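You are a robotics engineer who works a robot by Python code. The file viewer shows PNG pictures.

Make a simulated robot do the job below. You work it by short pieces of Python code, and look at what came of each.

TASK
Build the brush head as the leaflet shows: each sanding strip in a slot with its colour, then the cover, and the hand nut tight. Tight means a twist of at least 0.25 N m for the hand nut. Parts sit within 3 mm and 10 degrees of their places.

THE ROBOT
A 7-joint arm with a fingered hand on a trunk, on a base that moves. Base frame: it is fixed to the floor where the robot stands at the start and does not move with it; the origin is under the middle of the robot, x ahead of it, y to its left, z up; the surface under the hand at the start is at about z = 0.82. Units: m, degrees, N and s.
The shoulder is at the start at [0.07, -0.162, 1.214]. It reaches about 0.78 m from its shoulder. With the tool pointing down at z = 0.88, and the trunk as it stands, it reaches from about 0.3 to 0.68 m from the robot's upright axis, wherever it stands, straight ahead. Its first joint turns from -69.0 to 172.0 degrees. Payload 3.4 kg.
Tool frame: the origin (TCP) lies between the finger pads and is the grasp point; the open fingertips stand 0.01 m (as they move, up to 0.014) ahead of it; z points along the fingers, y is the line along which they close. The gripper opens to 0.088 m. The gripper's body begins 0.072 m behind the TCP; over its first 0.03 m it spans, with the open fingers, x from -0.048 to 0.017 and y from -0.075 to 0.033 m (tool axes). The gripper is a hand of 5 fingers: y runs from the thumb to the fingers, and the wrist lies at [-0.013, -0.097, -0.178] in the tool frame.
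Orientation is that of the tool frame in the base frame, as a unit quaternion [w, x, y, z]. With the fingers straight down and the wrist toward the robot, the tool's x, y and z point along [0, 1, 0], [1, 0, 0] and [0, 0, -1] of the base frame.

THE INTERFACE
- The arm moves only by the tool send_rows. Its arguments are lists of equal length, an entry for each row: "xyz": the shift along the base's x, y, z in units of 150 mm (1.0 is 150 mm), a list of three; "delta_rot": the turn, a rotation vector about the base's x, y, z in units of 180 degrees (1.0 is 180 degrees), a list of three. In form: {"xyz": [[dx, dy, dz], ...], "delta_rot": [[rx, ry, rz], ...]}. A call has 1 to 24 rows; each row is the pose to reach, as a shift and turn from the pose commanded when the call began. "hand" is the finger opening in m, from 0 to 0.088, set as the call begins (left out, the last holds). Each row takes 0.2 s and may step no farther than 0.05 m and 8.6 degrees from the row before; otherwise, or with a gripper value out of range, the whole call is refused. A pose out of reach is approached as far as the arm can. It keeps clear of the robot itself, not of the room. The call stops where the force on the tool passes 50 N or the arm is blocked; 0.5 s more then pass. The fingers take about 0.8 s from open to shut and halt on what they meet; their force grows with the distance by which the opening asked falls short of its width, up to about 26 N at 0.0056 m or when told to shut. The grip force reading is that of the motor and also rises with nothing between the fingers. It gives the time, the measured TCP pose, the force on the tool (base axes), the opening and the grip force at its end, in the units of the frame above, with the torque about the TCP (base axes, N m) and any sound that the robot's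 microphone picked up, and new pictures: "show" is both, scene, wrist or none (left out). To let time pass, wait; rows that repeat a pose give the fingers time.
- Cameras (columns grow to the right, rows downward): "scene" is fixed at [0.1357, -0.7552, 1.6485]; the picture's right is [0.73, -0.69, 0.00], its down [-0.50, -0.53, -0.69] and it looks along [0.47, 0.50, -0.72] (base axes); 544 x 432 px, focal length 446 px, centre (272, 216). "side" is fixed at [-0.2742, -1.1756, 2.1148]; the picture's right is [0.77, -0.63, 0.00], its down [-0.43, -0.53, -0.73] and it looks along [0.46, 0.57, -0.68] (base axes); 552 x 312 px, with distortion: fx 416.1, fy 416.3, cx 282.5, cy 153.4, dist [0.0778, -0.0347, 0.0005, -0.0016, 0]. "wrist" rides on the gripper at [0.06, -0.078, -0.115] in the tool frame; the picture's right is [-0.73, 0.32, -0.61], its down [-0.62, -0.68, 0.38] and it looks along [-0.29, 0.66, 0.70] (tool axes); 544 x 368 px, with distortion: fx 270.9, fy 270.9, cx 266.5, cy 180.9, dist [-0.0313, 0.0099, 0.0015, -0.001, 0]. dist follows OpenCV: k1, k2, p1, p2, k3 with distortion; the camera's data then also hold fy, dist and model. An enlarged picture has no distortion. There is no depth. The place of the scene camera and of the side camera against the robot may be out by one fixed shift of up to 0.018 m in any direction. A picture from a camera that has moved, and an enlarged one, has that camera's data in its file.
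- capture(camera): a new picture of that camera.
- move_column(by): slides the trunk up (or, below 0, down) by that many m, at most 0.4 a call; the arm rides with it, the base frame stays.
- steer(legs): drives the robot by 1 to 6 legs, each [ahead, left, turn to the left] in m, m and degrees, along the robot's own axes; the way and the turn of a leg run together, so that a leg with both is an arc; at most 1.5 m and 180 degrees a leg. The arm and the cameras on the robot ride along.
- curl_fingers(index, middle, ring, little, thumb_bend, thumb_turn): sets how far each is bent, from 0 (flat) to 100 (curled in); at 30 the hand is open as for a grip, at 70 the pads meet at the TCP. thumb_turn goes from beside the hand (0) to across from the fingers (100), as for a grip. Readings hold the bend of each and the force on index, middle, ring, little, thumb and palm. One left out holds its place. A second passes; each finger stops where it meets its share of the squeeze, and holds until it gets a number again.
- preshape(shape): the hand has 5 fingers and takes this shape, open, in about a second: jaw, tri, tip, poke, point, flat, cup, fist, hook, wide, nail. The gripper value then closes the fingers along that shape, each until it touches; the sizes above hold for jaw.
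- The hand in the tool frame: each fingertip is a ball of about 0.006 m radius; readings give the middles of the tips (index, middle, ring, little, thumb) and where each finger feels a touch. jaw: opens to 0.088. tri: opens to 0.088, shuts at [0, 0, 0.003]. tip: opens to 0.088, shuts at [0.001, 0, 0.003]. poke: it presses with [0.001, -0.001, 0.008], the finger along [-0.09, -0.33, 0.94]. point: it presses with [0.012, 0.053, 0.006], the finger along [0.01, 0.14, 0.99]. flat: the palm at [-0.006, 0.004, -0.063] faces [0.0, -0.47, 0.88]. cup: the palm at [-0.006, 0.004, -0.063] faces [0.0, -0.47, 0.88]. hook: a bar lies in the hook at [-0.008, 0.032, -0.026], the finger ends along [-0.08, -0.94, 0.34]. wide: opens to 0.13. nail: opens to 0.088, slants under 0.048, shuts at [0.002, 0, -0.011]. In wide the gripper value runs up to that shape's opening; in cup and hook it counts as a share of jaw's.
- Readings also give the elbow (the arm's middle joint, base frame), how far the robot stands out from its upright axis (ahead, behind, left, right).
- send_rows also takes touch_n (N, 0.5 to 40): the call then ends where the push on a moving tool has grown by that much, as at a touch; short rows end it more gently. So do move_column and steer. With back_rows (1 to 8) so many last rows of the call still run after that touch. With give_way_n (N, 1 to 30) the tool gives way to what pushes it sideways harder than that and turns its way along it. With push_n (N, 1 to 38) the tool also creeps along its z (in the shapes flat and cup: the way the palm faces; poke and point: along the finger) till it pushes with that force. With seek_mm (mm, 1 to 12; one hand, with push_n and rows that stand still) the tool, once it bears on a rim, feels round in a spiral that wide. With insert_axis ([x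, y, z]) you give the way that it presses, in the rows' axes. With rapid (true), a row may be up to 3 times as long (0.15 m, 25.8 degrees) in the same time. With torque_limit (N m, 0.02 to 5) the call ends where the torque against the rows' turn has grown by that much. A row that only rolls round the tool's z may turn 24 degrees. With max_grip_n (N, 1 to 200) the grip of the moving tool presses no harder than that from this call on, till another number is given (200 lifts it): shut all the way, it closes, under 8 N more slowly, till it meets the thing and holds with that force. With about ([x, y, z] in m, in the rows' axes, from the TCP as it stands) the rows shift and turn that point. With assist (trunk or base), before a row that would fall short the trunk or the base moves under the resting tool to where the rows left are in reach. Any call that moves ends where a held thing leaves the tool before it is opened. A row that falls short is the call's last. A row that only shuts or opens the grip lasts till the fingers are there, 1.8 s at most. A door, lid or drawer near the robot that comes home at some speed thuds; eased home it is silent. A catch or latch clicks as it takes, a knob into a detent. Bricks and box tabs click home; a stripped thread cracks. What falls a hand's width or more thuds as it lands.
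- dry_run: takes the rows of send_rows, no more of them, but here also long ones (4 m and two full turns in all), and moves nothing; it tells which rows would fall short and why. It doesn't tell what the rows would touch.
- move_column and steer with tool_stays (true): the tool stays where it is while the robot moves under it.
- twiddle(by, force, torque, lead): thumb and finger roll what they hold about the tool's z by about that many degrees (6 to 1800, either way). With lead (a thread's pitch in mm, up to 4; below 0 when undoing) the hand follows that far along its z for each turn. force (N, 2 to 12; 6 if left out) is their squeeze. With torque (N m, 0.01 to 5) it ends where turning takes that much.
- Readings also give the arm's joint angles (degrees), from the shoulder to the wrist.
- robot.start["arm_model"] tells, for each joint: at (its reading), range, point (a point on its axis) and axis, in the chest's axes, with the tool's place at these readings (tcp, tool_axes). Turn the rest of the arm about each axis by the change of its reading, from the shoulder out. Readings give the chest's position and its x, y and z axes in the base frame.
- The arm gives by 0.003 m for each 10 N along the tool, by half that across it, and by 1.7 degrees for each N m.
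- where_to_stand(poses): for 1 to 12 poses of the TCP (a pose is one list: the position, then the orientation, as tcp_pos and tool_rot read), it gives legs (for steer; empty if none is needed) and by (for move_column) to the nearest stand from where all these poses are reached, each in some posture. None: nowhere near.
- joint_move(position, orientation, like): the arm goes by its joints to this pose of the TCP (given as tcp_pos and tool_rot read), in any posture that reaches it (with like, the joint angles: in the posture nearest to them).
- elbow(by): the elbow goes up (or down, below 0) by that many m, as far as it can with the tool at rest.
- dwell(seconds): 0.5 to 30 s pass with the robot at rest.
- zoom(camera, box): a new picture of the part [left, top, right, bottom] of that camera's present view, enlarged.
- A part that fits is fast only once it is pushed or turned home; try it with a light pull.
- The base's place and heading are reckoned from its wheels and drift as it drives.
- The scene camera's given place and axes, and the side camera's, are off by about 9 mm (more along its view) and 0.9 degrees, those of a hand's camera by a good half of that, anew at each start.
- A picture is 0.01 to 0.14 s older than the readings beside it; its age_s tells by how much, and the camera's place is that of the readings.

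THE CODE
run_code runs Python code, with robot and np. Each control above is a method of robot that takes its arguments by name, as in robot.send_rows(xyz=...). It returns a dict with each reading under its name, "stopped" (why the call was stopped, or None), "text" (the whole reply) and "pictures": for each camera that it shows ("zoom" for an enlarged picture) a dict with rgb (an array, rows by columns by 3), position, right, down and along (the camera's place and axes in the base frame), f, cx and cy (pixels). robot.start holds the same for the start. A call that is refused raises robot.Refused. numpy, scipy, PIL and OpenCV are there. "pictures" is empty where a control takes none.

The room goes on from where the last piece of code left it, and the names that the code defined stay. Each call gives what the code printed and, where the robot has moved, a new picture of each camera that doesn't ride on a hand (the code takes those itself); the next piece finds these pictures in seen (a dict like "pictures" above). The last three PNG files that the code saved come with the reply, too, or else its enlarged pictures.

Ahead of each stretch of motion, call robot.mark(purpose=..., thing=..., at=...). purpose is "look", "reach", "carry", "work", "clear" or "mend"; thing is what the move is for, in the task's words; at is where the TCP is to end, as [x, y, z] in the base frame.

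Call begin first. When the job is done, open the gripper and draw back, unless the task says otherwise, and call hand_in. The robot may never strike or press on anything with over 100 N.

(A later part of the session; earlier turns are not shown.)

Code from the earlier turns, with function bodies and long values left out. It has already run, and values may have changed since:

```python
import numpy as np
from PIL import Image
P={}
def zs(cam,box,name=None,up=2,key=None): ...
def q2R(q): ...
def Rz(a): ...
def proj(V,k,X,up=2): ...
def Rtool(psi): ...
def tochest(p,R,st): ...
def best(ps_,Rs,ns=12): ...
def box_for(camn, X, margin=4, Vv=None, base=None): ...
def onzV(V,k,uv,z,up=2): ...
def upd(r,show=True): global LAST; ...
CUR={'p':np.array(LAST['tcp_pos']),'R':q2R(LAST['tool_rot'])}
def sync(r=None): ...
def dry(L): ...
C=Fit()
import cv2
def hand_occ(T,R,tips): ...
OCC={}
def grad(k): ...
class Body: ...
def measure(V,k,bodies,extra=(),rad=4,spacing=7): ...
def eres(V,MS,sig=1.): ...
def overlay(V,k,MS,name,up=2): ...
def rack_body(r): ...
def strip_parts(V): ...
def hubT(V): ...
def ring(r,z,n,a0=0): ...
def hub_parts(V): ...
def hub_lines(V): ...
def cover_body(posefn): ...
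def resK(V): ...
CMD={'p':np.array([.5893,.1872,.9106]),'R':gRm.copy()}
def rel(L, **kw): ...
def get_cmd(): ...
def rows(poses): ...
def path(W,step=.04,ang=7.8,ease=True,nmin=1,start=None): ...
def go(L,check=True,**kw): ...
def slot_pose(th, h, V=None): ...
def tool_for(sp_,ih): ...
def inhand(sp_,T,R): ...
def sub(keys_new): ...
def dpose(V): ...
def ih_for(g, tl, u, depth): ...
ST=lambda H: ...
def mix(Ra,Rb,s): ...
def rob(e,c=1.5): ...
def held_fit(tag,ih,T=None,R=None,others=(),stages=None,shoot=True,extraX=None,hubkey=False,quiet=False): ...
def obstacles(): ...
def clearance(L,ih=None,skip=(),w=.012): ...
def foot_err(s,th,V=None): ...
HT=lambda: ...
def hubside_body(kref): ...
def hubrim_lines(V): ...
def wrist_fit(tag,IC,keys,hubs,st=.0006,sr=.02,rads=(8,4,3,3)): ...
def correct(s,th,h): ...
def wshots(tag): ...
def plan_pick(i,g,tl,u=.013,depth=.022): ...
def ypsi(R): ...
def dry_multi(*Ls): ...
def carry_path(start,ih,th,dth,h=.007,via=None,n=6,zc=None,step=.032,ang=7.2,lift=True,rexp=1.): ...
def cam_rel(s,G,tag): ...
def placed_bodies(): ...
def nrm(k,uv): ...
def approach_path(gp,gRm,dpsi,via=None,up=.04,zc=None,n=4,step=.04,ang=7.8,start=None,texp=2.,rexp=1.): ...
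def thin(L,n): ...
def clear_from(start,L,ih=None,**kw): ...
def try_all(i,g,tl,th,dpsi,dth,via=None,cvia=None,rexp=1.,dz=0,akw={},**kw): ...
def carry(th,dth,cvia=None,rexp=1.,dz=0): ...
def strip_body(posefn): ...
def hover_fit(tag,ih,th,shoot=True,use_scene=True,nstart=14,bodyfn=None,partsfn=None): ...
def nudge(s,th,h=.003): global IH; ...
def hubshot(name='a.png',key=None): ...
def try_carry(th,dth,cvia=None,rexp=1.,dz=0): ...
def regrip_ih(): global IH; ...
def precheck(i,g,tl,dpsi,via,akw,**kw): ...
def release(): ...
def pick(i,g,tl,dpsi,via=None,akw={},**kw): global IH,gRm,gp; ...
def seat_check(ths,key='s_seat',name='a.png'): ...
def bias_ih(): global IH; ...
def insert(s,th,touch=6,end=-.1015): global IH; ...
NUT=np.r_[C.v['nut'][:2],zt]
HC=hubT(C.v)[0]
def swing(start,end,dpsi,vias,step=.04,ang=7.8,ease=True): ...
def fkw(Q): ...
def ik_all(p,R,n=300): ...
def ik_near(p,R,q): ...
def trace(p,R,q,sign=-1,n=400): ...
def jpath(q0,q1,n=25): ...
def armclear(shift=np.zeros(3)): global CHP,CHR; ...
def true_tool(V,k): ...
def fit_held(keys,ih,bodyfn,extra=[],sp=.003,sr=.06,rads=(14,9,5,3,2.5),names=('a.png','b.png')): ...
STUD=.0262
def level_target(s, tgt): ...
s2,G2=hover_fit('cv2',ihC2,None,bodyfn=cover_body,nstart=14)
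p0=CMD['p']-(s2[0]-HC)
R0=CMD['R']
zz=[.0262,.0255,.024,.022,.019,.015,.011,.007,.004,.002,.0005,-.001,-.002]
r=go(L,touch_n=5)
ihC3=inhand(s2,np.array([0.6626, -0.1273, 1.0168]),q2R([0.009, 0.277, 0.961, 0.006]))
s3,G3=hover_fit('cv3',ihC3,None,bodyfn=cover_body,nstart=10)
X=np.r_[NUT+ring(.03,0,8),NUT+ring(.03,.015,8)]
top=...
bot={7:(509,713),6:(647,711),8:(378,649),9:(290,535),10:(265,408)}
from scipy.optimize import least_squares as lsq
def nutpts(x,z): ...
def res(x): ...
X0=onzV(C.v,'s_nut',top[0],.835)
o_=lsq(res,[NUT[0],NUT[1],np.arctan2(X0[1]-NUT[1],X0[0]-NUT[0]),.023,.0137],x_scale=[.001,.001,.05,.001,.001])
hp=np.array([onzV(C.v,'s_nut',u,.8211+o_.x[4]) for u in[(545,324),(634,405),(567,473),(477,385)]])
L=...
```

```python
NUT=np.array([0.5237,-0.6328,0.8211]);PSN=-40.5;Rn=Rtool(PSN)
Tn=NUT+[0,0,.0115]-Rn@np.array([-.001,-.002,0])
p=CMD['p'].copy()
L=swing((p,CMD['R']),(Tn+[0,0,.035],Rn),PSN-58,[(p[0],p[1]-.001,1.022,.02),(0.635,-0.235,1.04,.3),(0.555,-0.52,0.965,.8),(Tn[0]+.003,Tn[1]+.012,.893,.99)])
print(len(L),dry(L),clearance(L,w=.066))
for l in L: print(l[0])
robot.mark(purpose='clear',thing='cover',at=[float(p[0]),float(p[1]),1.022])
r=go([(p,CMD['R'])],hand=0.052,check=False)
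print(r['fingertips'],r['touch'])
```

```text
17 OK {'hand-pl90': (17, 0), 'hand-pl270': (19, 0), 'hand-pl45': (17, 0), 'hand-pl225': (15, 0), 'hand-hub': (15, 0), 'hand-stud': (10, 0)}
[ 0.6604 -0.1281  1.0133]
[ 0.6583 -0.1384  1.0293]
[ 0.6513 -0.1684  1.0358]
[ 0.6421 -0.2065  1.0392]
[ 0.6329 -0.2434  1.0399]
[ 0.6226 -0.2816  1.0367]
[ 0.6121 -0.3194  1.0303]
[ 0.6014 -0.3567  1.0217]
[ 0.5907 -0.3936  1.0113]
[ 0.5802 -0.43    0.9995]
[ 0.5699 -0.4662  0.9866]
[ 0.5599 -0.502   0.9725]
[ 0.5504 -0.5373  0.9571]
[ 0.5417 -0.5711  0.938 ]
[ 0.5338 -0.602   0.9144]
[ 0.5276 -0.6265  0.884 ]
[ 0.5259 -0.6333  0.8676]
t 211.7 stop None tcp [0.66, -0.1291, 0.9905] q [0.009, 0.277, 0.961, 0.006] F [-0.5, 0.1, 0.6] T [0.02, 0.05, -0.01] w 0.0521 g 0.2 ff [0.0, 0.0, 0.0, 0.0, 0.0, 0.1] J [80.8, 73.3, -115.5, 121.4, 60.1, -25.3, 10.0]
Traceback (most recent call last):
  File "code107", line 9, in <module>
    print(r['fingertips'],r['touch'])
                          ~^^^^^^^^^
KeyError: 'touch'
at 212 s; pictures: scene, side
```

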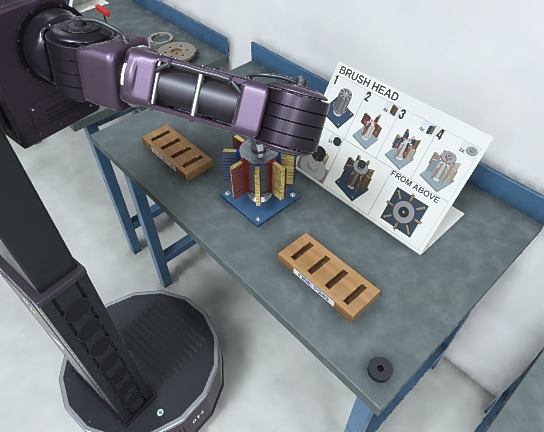

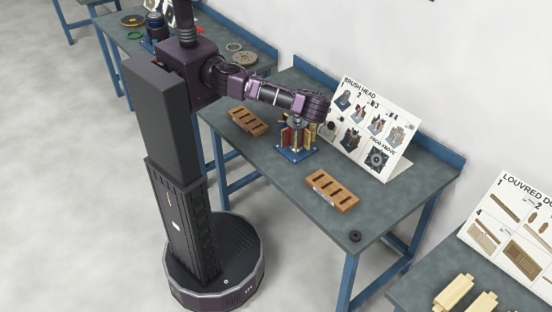

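```python
robot.mark(purpose='reach',thing='hand nut',at=[float(a) for a in Tn])
r=go(L,hand=0.062)
print(r['fingertips'],r['chest position'],r['elbow'])
def nut_body(posefn):
    def parts(V):
        t,R=posefn(V);return [t+np.r_[ring(.023,0,12),ring(.023,.0137,12)]@R.T]
    def lines(V):
        t,R=posefn(V);return t+np.r_[ring(.023,.0137,12),ring(.0067,.0137,24)]@R.T,[(i,(i+1)%12) for i in range(12)]+[(12+i,12+(i+1)%24) for i in range(24)]
    return Body(parts,[0],lines=lines)
X=np.r_[NUT+ring(.04,0,8),NUT+ring(.04,.05,8)]
zs('wrist',box_for('wrist',X,12,C.v),key='wn1_h');zs('scene',box_for('scene',X,4,C.v),key='s_n1')
OCC['wn1_h']=OCC['s_n1']=hand_occ(CUR['p'],CUR['R'],LAST['fingertips'])
G=sub({'np':([NUT[0],NUT[1],np.radians(4.5)],[.004,.004,.05])})
NB=nut_body(lambda V:(np.array([V['np'][0],V['np'][1],.8211]),Rz(V['np'][2])))
for rad in(25,14,8,4,3):
    MS=measure(G.v,'wn1_h',[NB],rad=rad,spacing=7);G.solve(lambda V:rob(eres(V,MS),max(1,rad/3))/2,keys=['np'],loss='linear',nfev=8)
overlay(G.v,'wn1_h',MS,'a.png');print(G.v['np'],np.degrees(G.v['np'][2]),np.mean(np.abs(eres(G.v,MS))<1))
Image.fromarray(P['s_n1']['rgb']).resize((1088,864),Image.LANCZOS).save('b.png')
```

```text
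t 218.5 stop None tcp [0.5285, -0.6342, 0.8673] q [0.0, 0.907, 0.42, -0.002] F [0.4, -0.2, 0.4] T [0.01, 0.03, -0.01] w 0.0618 g 0.2 ff [0.1, 0.0, 0.0, 0.0, 0.0, 0.1] J [-23.3, 44.8, 45.1, 52.5, 59.3, -39.0, -16.2]
[[0.0082, 0.0362, 0.0038], [-0.0067, 0.0365, 0.0037], [-0.0208, -0.0065, -0.0465], [-0.03, -0.0062, -0.0514], [-0.0011, -0.0382, 0.0019]] [0.2444, 0.0129, 1.3278] [0.3064, -0.3728, 1.1335]
[ 0.5162 -0.6387  0.0775] 4.439306055599184 0.5
at 218 s; pictures: scene, side, a.png, b.png
```

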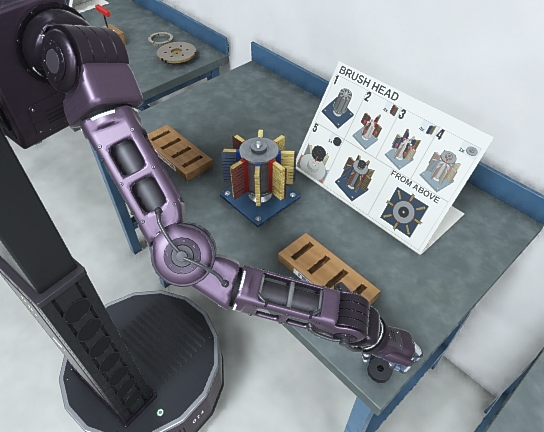

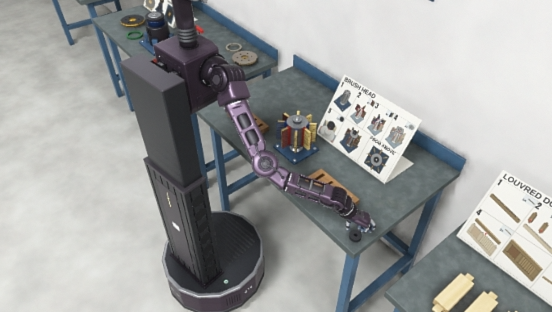

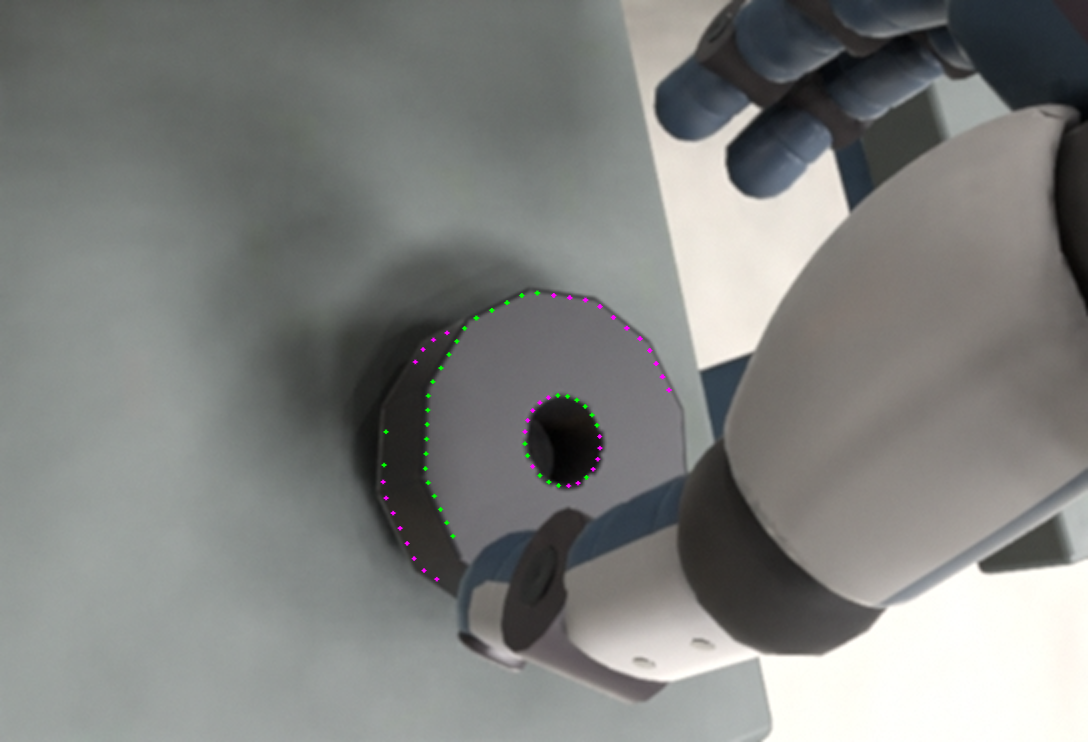

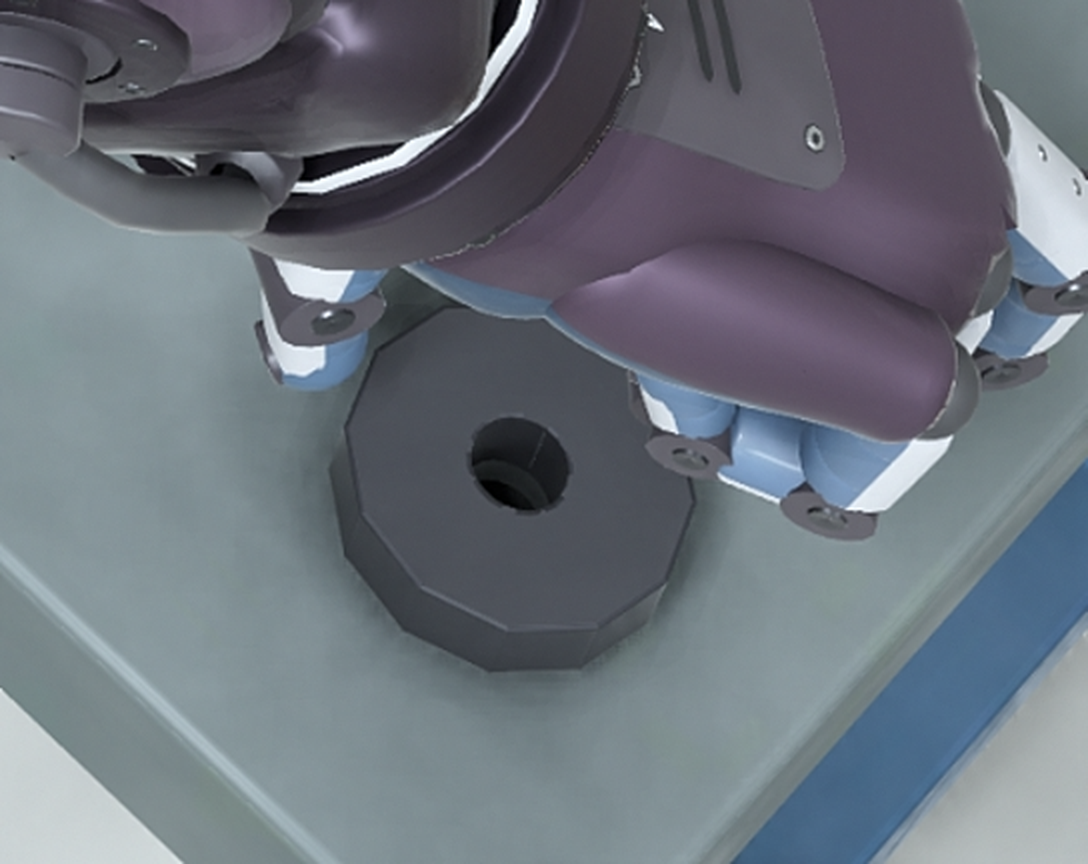

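```python
print(CUR['p'],CMD['p'],get_cmd())
def nut_body(posefn):
    def parts(V):
        t,R=posefn(V);r,h,rh=V.get('nd',(.023,.0137,.0067));return [t+np.r_[ring(r,0,12),ring(r,h,12)]@R.T]
    def lines(V):
        t,R=posefn(V);r,h,rh=V.get('nd',(.023,.0137,.0067));return t+np.r_[ring(rh,h,24)]@R.T,[(i,(i+1)%24) for i in range(24)]
    return Body(parts,[0],lines=lines)
# corner points clicked in the wrist zoom (2x px)
wt=np.array([(531,287),(598,297),(651,342),(684,408)],float);wb=np.array([(382,408),(377,489),(417,570)],float)
def fitw(r=.023):
    bestr=None
    for a0 in range(12):
        def res(x):
            a=x[3]-np.radians(30)*np.arange(12);Pt=lambda z:np.c_[x[0]+r*np.cos(a),x[1]+r*np.sin(a),np.full(12,z)]
            ut=proj(C.v,'wn1_h',Pt(x[2]+x[4]));ub=proj(C.v,'wn1_h',Pt(x[2]))
            return np.r_[(ut[:4]-wt).ravel(),(ub[[10,9,8]]-wb).ravel(),(proj(C.v,'wn1_h',[x[0],x[1],x[2]+x[4]])-[565,442])*.5,(x[4]-.0137)/.0005]
        o=lsq(res,[.517,-.638,.8211,np.radians(4.5+30*a0),.0137],x_scale=[.001,.001,.001,.05,.001])
        if bestr is None or o.cost<bestr.cost: bestr=o
    return bestr
o=fitw();print(o.x,np.degrees(o.x[3])%30,np.round(o.fun,1))
# where the scene camera should see the fingertips
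im=np.array(Image.fromarray(P['s_n1']['rgb']).resize((1088,864),Image.LANCZOS))
for t in LAST['fingertips']:
    X=CUR['p']+CUR['R']@np.array(t);u=proj(C.v,'s_n1',X);rr=np.linalg.norm(proj(C.v,'s_n1',X+.006*np.array([.73,-.69,0]))-u);cv2.circle(im,(int(u[0]),int(u[1])),int(rr),(0,255,0),1)
Image.fromarray(im).save('b.png')
im=np.array(Image.fromarray(P['wn1_h']['rgb']).resize((P['wn1_h']['rgb'].shape[1]*2,P['wn1_h']['rgb'].shape[0]*2),Image.LANCZOS))
for t in LAST['fingertips']:
    X=CUR['p']+CUR['R']@np.array(t);u=proj(C.v,'wn1_h',X);cv2.circle(im,(int(u[0]),int(u[1])),33,(0,255,0),1)
Image.fromarray(im).save('a.png')
print(P['wn1_h']['position'],CUR['p']+CUR['R']@np.array([.06,-.078,-.115]),[k for k in C.v if k.startswith('ew')])
```

```text
[ 0.5285 -0.6342  0.8673] [ 0.5259 -0.6333  0.8676] [ 0.5262 -0.6331  0.8683]
[ 0.5159 -0.6361  0.8253  6.3594  0.0141] 4.364950048919354 [-0.2  0.1 -1.4 -0.   0.3 -0.9  0.3  0.8  1.6 -1.7  1.7  2.7 -2.5 -0.3  0.4 -1.2  0.8]
[ 0.5075 -0.5375  0.9826] [ 0.5082 -0.5378  0.9822] ['ew0', 'ew1', 'ew2', 'ew3']
at 218 s; pictures: scene, side, b.png, a.png
```

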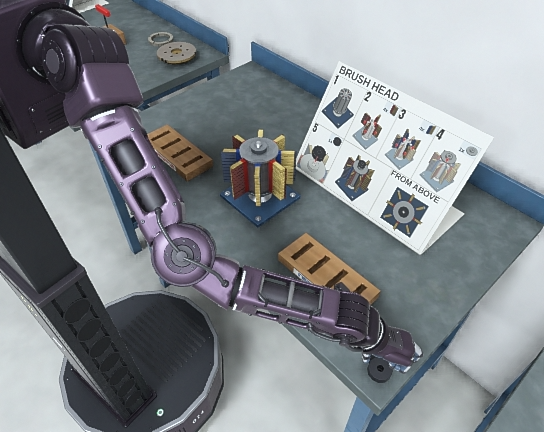

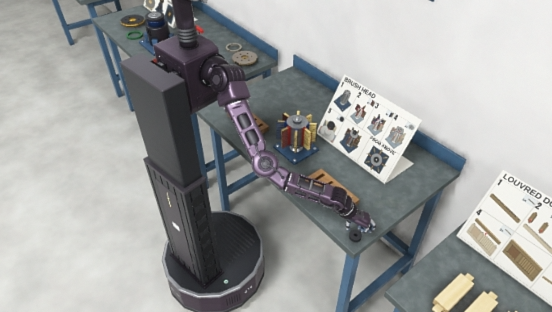

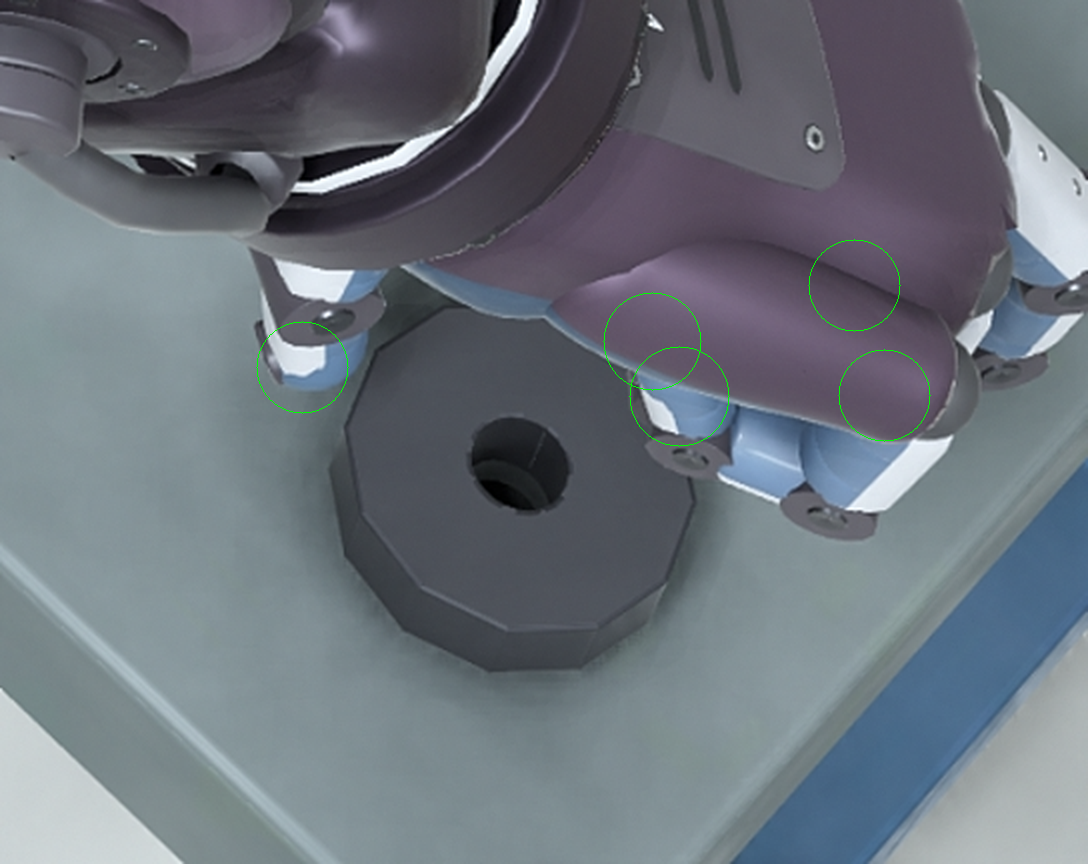

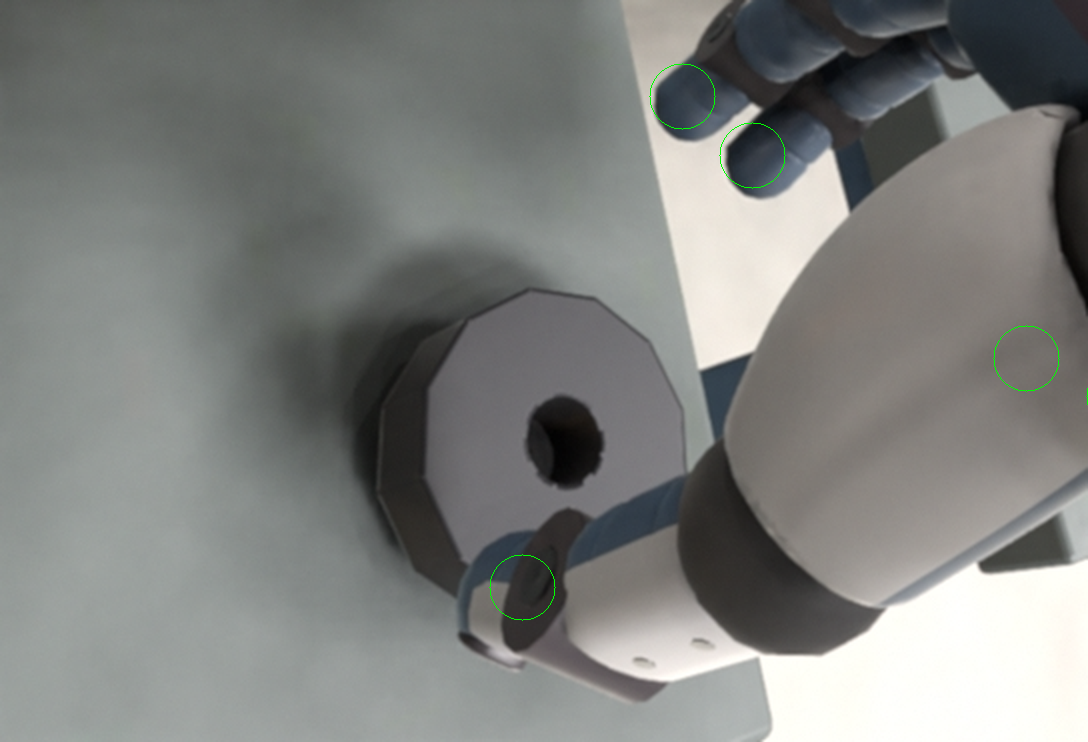

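```python
nrel=np.array([0.5159,-0.6361,0.8245])-CUR['p']
pg=CMD['p']+nrel-Rn@np.array([-.001,-.001,0]);print(pg)
zt=pg[2]
L=[(np.r_[CMD['p'][:2]+(pg[:2]-CMD['p'][:2])*f,zt+z],Rn) for f,z in[(.45,.038),(.85,.033),(1,.028),(1,.023),(1,.018),(1,.014),(1,.012),(1,.010),(1,.008),(1,.006),(1,.004),(1,.006)]]
print(dry(L))
r=go(L,touch_n=2.5,back_rows=1)
print(r['fingertips'],r.get('touch'),r['stopped'],CMD['p'])
X=np.r_[NUT+ring(.045,0,8),NUT+ring(.045,.02,8)]+[-.006,-.003,0]
zs('wrist',box_for('wrist',X,12,C.v),'a.png',key='wn2_h');zs('scene',box_for('scene',X,4,C.v),'b.png',key='s_n2')
```

```text
[ 0.5147 -0.6351  0.8248]
OK
t 221.7 stop stopped in row 12: the force on the tool changed by as much as was asked; the commanded pose now lies on the row's line, as far along as the tool got tcp [0.5151, -0.6344, 0.8295] q [0.0, 0.907, 0.42, -0.002] F [0.6, -0.5, 1.0] T [-0.04, -0.04, 0.01] w 0.0612 g 0.0 ff [0.0, 1.2, 0.1, 0.0, 0.0, 0.0] J [-16.7, 44.3, 43.9, 39.2, 66.6, -34.2, -31.5]

cmd [ 0.515  -0.6347  0.8313]
[[0.0082, 0.0362, 0.0038], [-0.0067, 0.0365, 0.0037], [-0.0208, -0.0065, -0.0465], [-0.03, -0.0062, -0.0514], [-0.0011, -0.0382, 0.0019]] [None, [-0.0093, 0.0364, 0.0098], None, None, None] stopped in row 12: the force on the tool changed by as much as was asked; the commanded pose now lies on the row's line, as far along as the tool got [ 0.515  -0.6347  0.8313]
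at 222 s; pictures: scene, side, a.png, b.png
```

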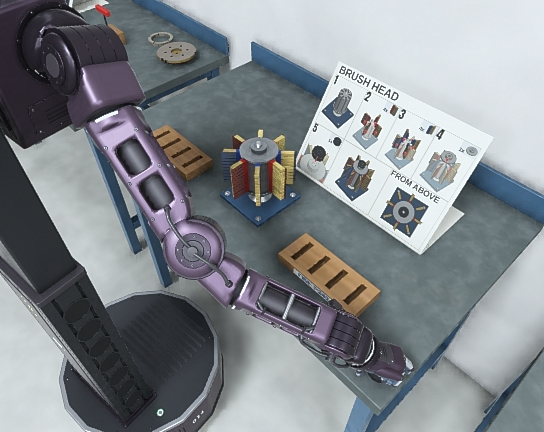

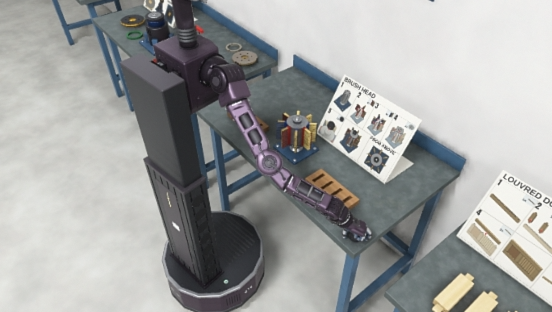

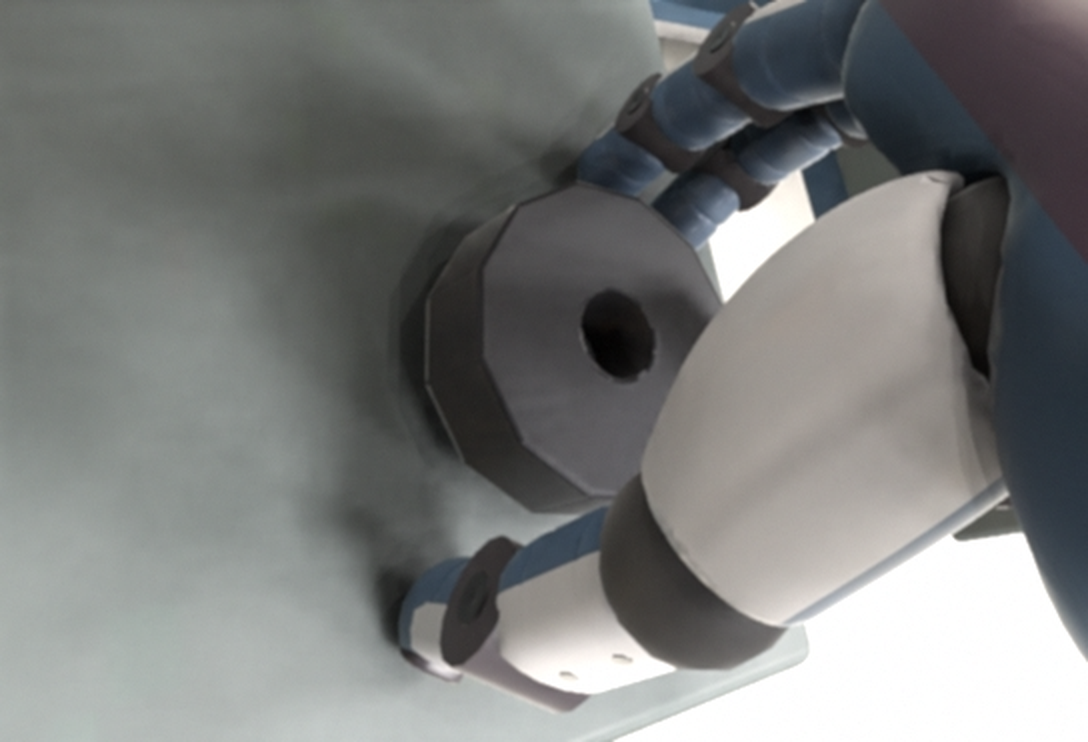

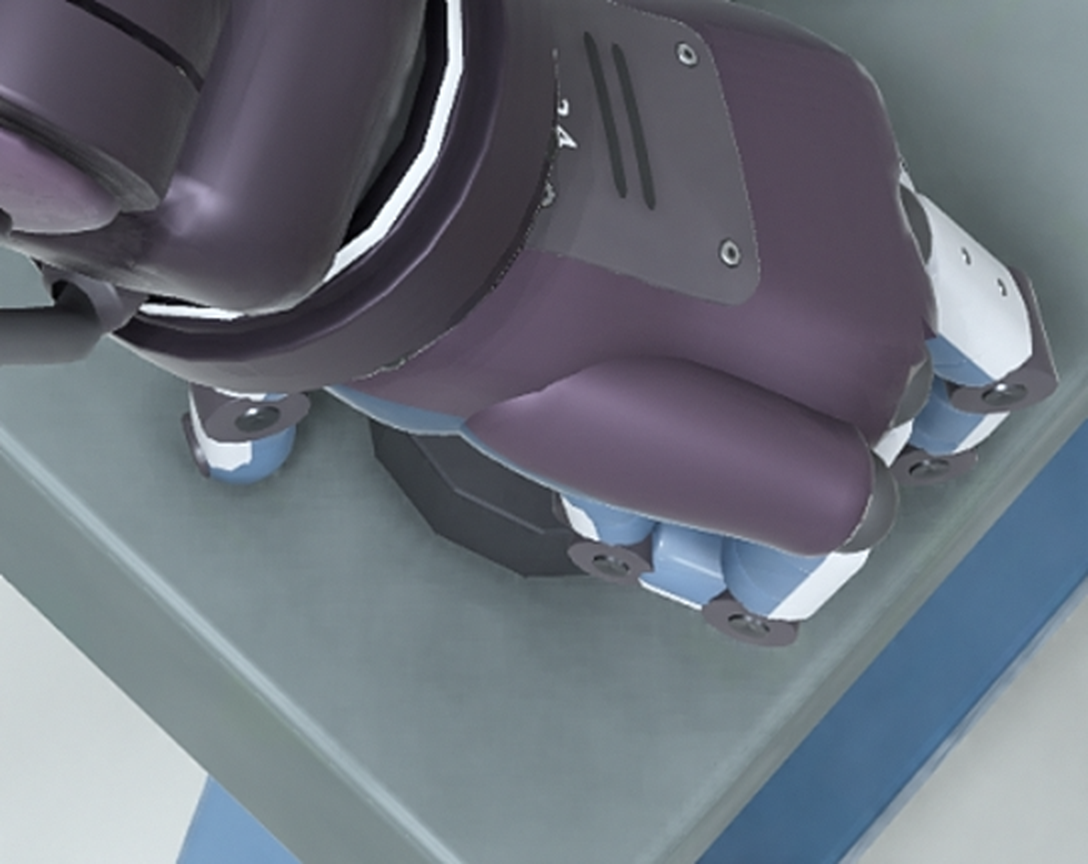

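```python
tp2=np.array([(523,443),(484,357),(483,266),(517,206),(579,182),(643,201)],float);bp2=np.array([(539,512),(467,463),(426,382),(427,298)],float)
zt_=CUR['p'][2]-.0098
bestr=None
for a0 in range(12):
    def res(x):
        a=x[3]-np.radians(30)*np.arange(12);r=x[5];Pt=lambda z:np.c_[x[0]+r*np.cos(a),x[1]+r*np.sin(a),np.full(12,z)]
        ut=proj(C.v,'wn2_h',Pt(x[2]+x[4]));ub=proj(C.v,'wn2_h',Pt(x[2]))
        return np.r_[(ut[:6]-tp2).ravel(),(ub[[11,0,1,2]]-bp2).ravel(),(proj(C.v,'wn2_h',[x[0],x[1],x[2]+x[4]])-[618,335])*.5,(x[2]-zt_)/.0003]
    o=lsq(res,[.517,-.638,zt_,np.radians(4.5+30*a0),.0137,.023],x_scale=[.001,.001,.001,.05,.001,.001])
    if bestr is None or o.cost<bestr.cost: bestr=o
o=bestr;print(o.x,np.degrees(o.x[3])%30,np.round(o.fun,1));print('nut in tool mm',CUR['R'].T@(o.x[:3]-CUR['p'])*1000)
```

```text
[ 0.5197 -0.6403  0.8197  2.1709  0.0143  0.0241] 4.385210533412675 [ 1.1  0.9 -1.5 -0.  -0.8  1.5  2.3 -1.6 -1.  -0.5 -1.9 -2.5 -5.9  0.9  0.5  0.7  3.1  0.4  3.7 -0.2  0.6 -0.3 -0. ]
nut in tool mm [-1.5111  7.3095  9.7933]
at 222 s; pictures: none, as the robot has not moved
```

```python
NR,NH=.024,.0142
C.v['nd']=np.array([NR,NH,.0068])
d=Rn@np.array([-.0012,.0073+.0012,0]);pg=CMD['p']+d;pg[2]=CMD['p'][2]+.0015
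robot.mark(purpose='reach',thing='hand nut',at=[float(a) for a in pg])
r=go([(CMD['p']+[d[0]*.4,d[1]*.4,.0015],Rn),(pg,Rn)])
print(r.get('touch'))
r=go([(pg,Rn)],hand=0.0,max_grip_n=12,check=False)
print(r['fingertips'],r.get('touch'),r['stopped'])
X=np.r_[NUT+ring(.045,0,8),NUT+ring(.045,.02,8)]+[-.003,-.006,0]
zs('wrist',box_for('wrist',X,12,C.v),'a.png',key='wn3_h');zs('scene',box_for('scene',X,4,C.v),'b.png',key='s_n3')
```

```text
t 222.6 stop None tcp [0.5211, -0.6421, 0.8312] q [-0.001, 0.907, 0.42, 0.0] F [-0.1, 0.1, -0.6] T [0.03, 0.0, 0.02] w 0.0616 g 0.1 ff [0.1, 0.1, 0.1, 0.0, 0.0, 0.0] J [-13.3, 46.2, 43.5, 34.1, 68.3, -34.5, -35.5]
None
t 224.2 stop None tcp [0.5212, -0.6422, 0.8311] q [-0.001, 0.907, 0.42, 0.0] F [-1.1, -0.6, -0.2] T [-0.01, 0.0, 0.0] w 0.0365 g 8.1 ff [4.1, 3.3, 0.0, 0.1, 6.8, 0.0] J [-13.2, 46.2, 43.5, 34.1, 68.3, -34.4, -35.5]
[[0.0069, 0.0249, 0.0027], [-0.0076, 0.0224, 0.0027], [-0.0206, -0.0063, -0.0483], [-0.0305, -0.0074, -0.0534], [-0.0004, -0.0272, 0.0029]] [[0.0051, 0.0207, 0.003], [-0.0062, 0.0188, 0.0025], None, None, [0.0009, -0.0215, 0.0032]] None
at 224 s; pictures: scene, side, a.png, b.png
```

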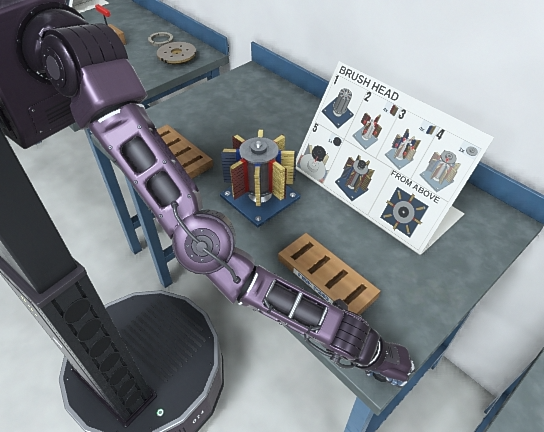

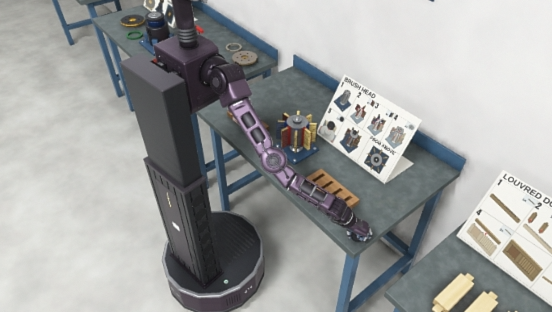

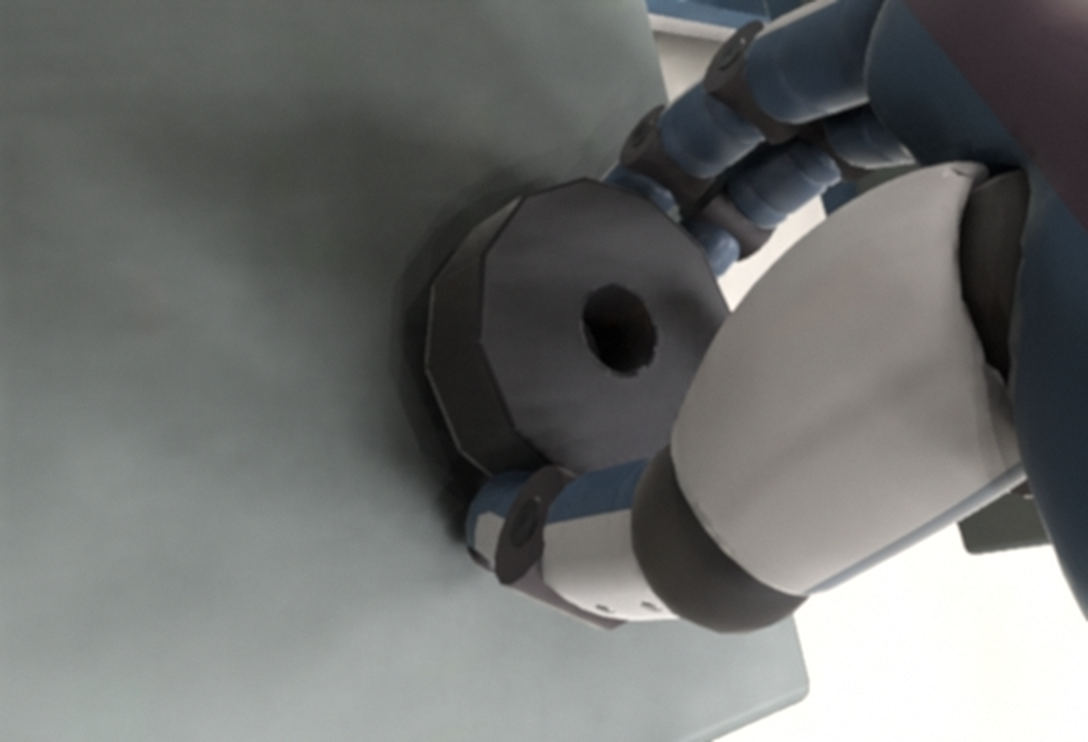

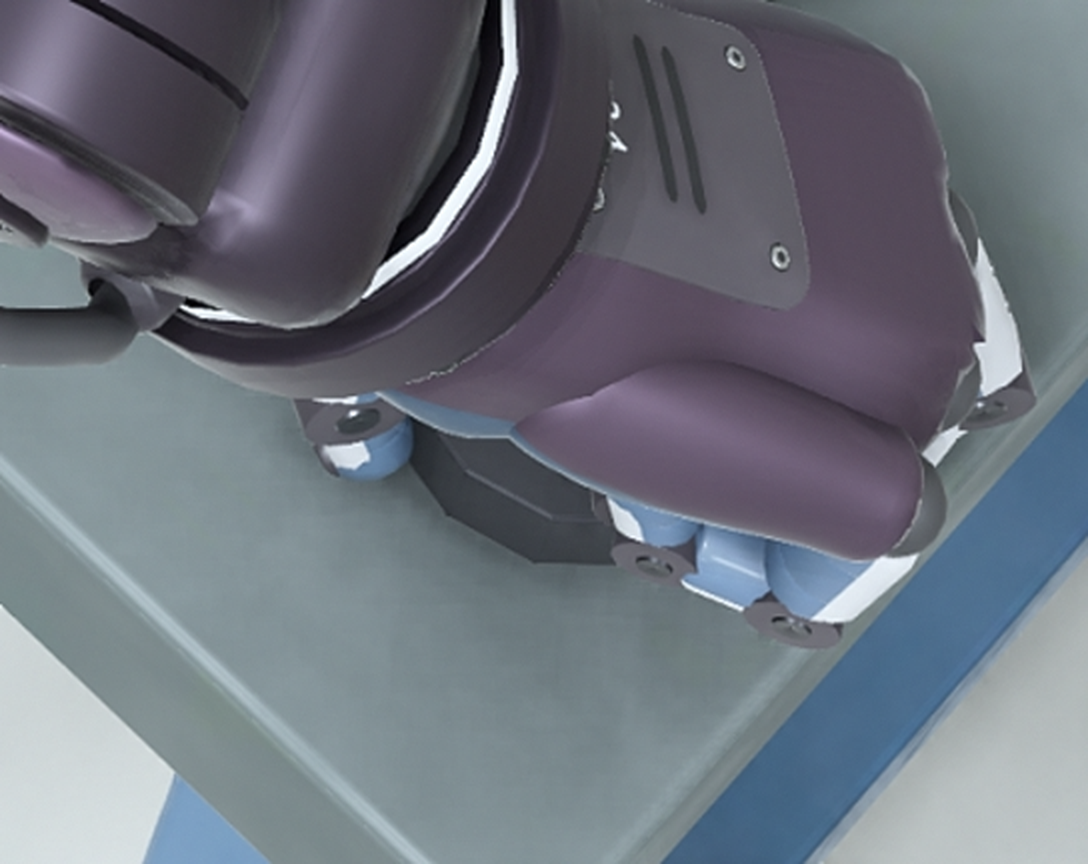

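```python
ps=np.arange(-45,181,15)
print('   ',ps)
for H in (1.33,1.38,1.41,1.44,1.455):
    st=(0.2455,0.0144,8.0,H);pp=[tochest(HC+[0,0,.034],Rtool(psi),st) for psi in ps]
    Q,m=best(np.array([a for a,b in pp]),np.array([b for a,b in pp]),ns=24)
    print(H,np.round(m).astype(int))
print(np.round(np.degrees(Q)))
```

```text
[-45 -30 -15   0  15  30  45  60  75  90 105 120 135 150 165 180]
1.33 [ 0  0  2  8 10 13 18 23 29 35 32 23 19 12  8  5]
1.38 [ 0  0  3 14 16 20 24 29 35 37 35 28 21 15 10  7]
1.41 [ 1  2  4 16 21 24 29 28 39 40 34 30 23 16 12  9]
1.44 [ 4  7  9 18 27 29 34 39 40 39 38 31 24 17 13  9]
1.455 [ 6  9 12 18 29 32 36 41 47 39 33 24 25 18 13 10]
[[  -6.  -15.    7.  111.  -39.  -75.   42.]
 [  -8.   -9.    6.  114.  -26.  -72.   29.]
 [ -10.   -5.    7.  116.  -13.  -69.   14.]
 [  45.   58.  -97.  116.    4.  -63.   98.]
 [  51.   61. -103.  115.    3.  -49.   89.]
 [  49.   63.  -99.  112.    8.  -35.   71.]
 [  31.   63.  -73.  108.   37.  -28.   24.]
 [  43.   64.  -87.  103.   66.  -21.  -11.]
 [  55.   62.  -99.   97.  100.  -23.  -52.]
 [  42.   59.  -78.   91.  -76.   42.  108.]
 [  54.   56.  -92.   85.  -65.   48.   90.]
 [  74.   48. -123.   80.  -43.   47.   67.]
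 [  73.   44. -122.   75.  -46.   56.   59.]
 [  75.   39. -124.   72.  -48.   63.   50.]
 [  76.   34. -127.   70.  -51.   68.   41.]
 [  78.   30. -131.   70.  -55.   71.   32.]]
at 224 s; pictures: none, as the robot has not moved
```

```python
robot.mark(purpose='carry',thing='hand nut',at=[float(HC[0]),float(HC[1]),float(HC[2]+STUD+.010)])
p=CMD['p']
r=go([(p+[0,0,.004],Rn),(p+[0,0,.014],Rn),(p+[-.002,.004,.03],Rn)])
print(r['fingertips'],r.get('touch'))
assert r['gripper_width']>.03 and r['finger forces'][4]>5
r=upd(robot.move_column(by=0.11));sync();CMD['p']=get_cmd();print(CMD['p'],r['chest position'],r['fingertips'],r.get('touch'))
X=CUR['p']+np.r_[ring(.045,-.01,8),ring(.045,.01,8)]
zs('wrist',box_for('wrist',X,12,C.v),key='wn4_h')
ihN=fit_held(['wn4_h'],(np.array([-.0005,-.001,.0115]),Rn.T@Rz(np.radians(4.5))),nut_body)
```

```text
t 225.4 stop None tcp [0.5184, -0.6389, 0.8634] q [-0.001, 0.907, 0.42, 0.0] F [0.5, 0.4, -0.7] T [-0.02, 0.0, 0.03] w 0.0358 g 8.1 ff [4.5, 3.4, 0.0, 0.2, 7.5, 0.1] J [-23.5, 44.9, 45.7, 50.0, 62.4, -38.2, -20.0]
[[0.0079, 0.0249, 0.0025], [-0.0076, 0.0224, 0.0027], [-0.0205, -0.0051, -0.0533], [-0.0302, -0.0061, -0.0583], [-0.0004, -0.0272, 0.0029]] [[0.007, 0.0212, 0.0043], [-0.0047, 0.0186, 0.0028], None, None, [0.0012, -0.0219, 0.0033]]
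t 227.3 stop None tcp [0.5192, -0.6367, 0.9732] q [-0.001, 0.907, 0.42, 0.0] F [0.3, -0.3, -0.8] T [-0.03, -0.02, 0.02] w 0.0358 g 8.1 ff [4.5, 3.3, 0.0, 0.0, 7.5, 0.1] J [-23.5, 44.7, 45.7, 50.2, 62.3, -38.2, -20.0]
[ 0.5182 -0.6381  0.9739] [0.2449, 0.0127, 1.4382] [[0.0079, 0.0249, 0.0025], [-0.0076, 0.0224, 0.0027], [-0.0205, -0.0051, -0.0533], [-0.0302, -0.0061, -0.0583], [-0.0004, -0.0272, 0.0029]] [[0.0063, 0.0203, 0.003], [-0.0059, 0.0177, 0.0034], None, None, [0.0006, -0.0224, 0.0024]]
inl 0.89 n 47 in hand mm [-0.2353  2.2419 11.3083] axis in tool [  0.7501  -0.4026 -57.2895]
at 227 s; pictures: scene, side, a.png
```

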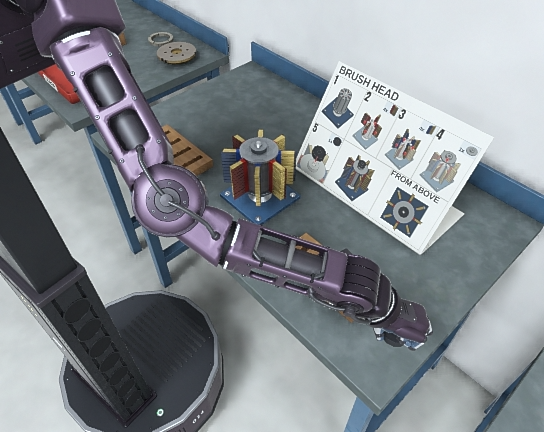

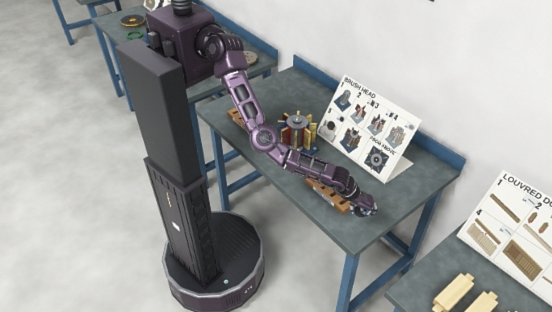

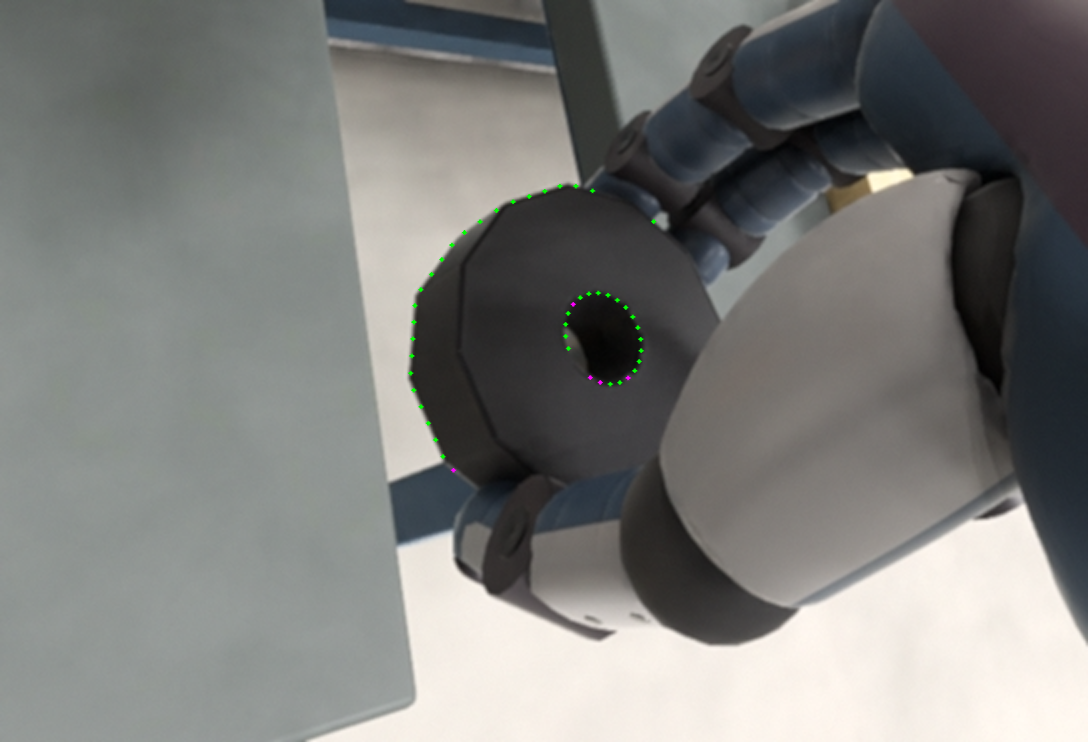

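```python
C.v['nd']=np.array([.023,.0137,.0067])
ihN=fit_held(['wn4_h'],(np.array([.002,-.001,.007]),Rn.T@Rz(np.radians(4.5))),nut_body,names=('x.png',))
Xn=CUR['p']+CUR['R']@ihN[0]
p=zs('wrist',box_for('wrist',Xn+np.r_[ring(.01,.0137,8)],4,C.v))
im=np.clip((p['rgb']/255.)**.5*255,0,255).astype(np.uint8);Image.fromarray(im).resize((im.shape[1]*2,im.shape[0]*2),Image.LANCZOS).save('a.png')
zs('scene',[295,128,375,205],'b.png')
p=zs('scene',box_for('scene',Xn+np.r_[ring(.035,0,8),ring(.035,.0137,8)],2,C.v),'c.png')
```

```text
inl 0.89 n 53 in hand mm [ 1.938  -0.5435  6.6105] axis in tool [  0.2698  -1.4787 -57.2761]
at 227 s; pictures: a.png, b.png, c.png
```

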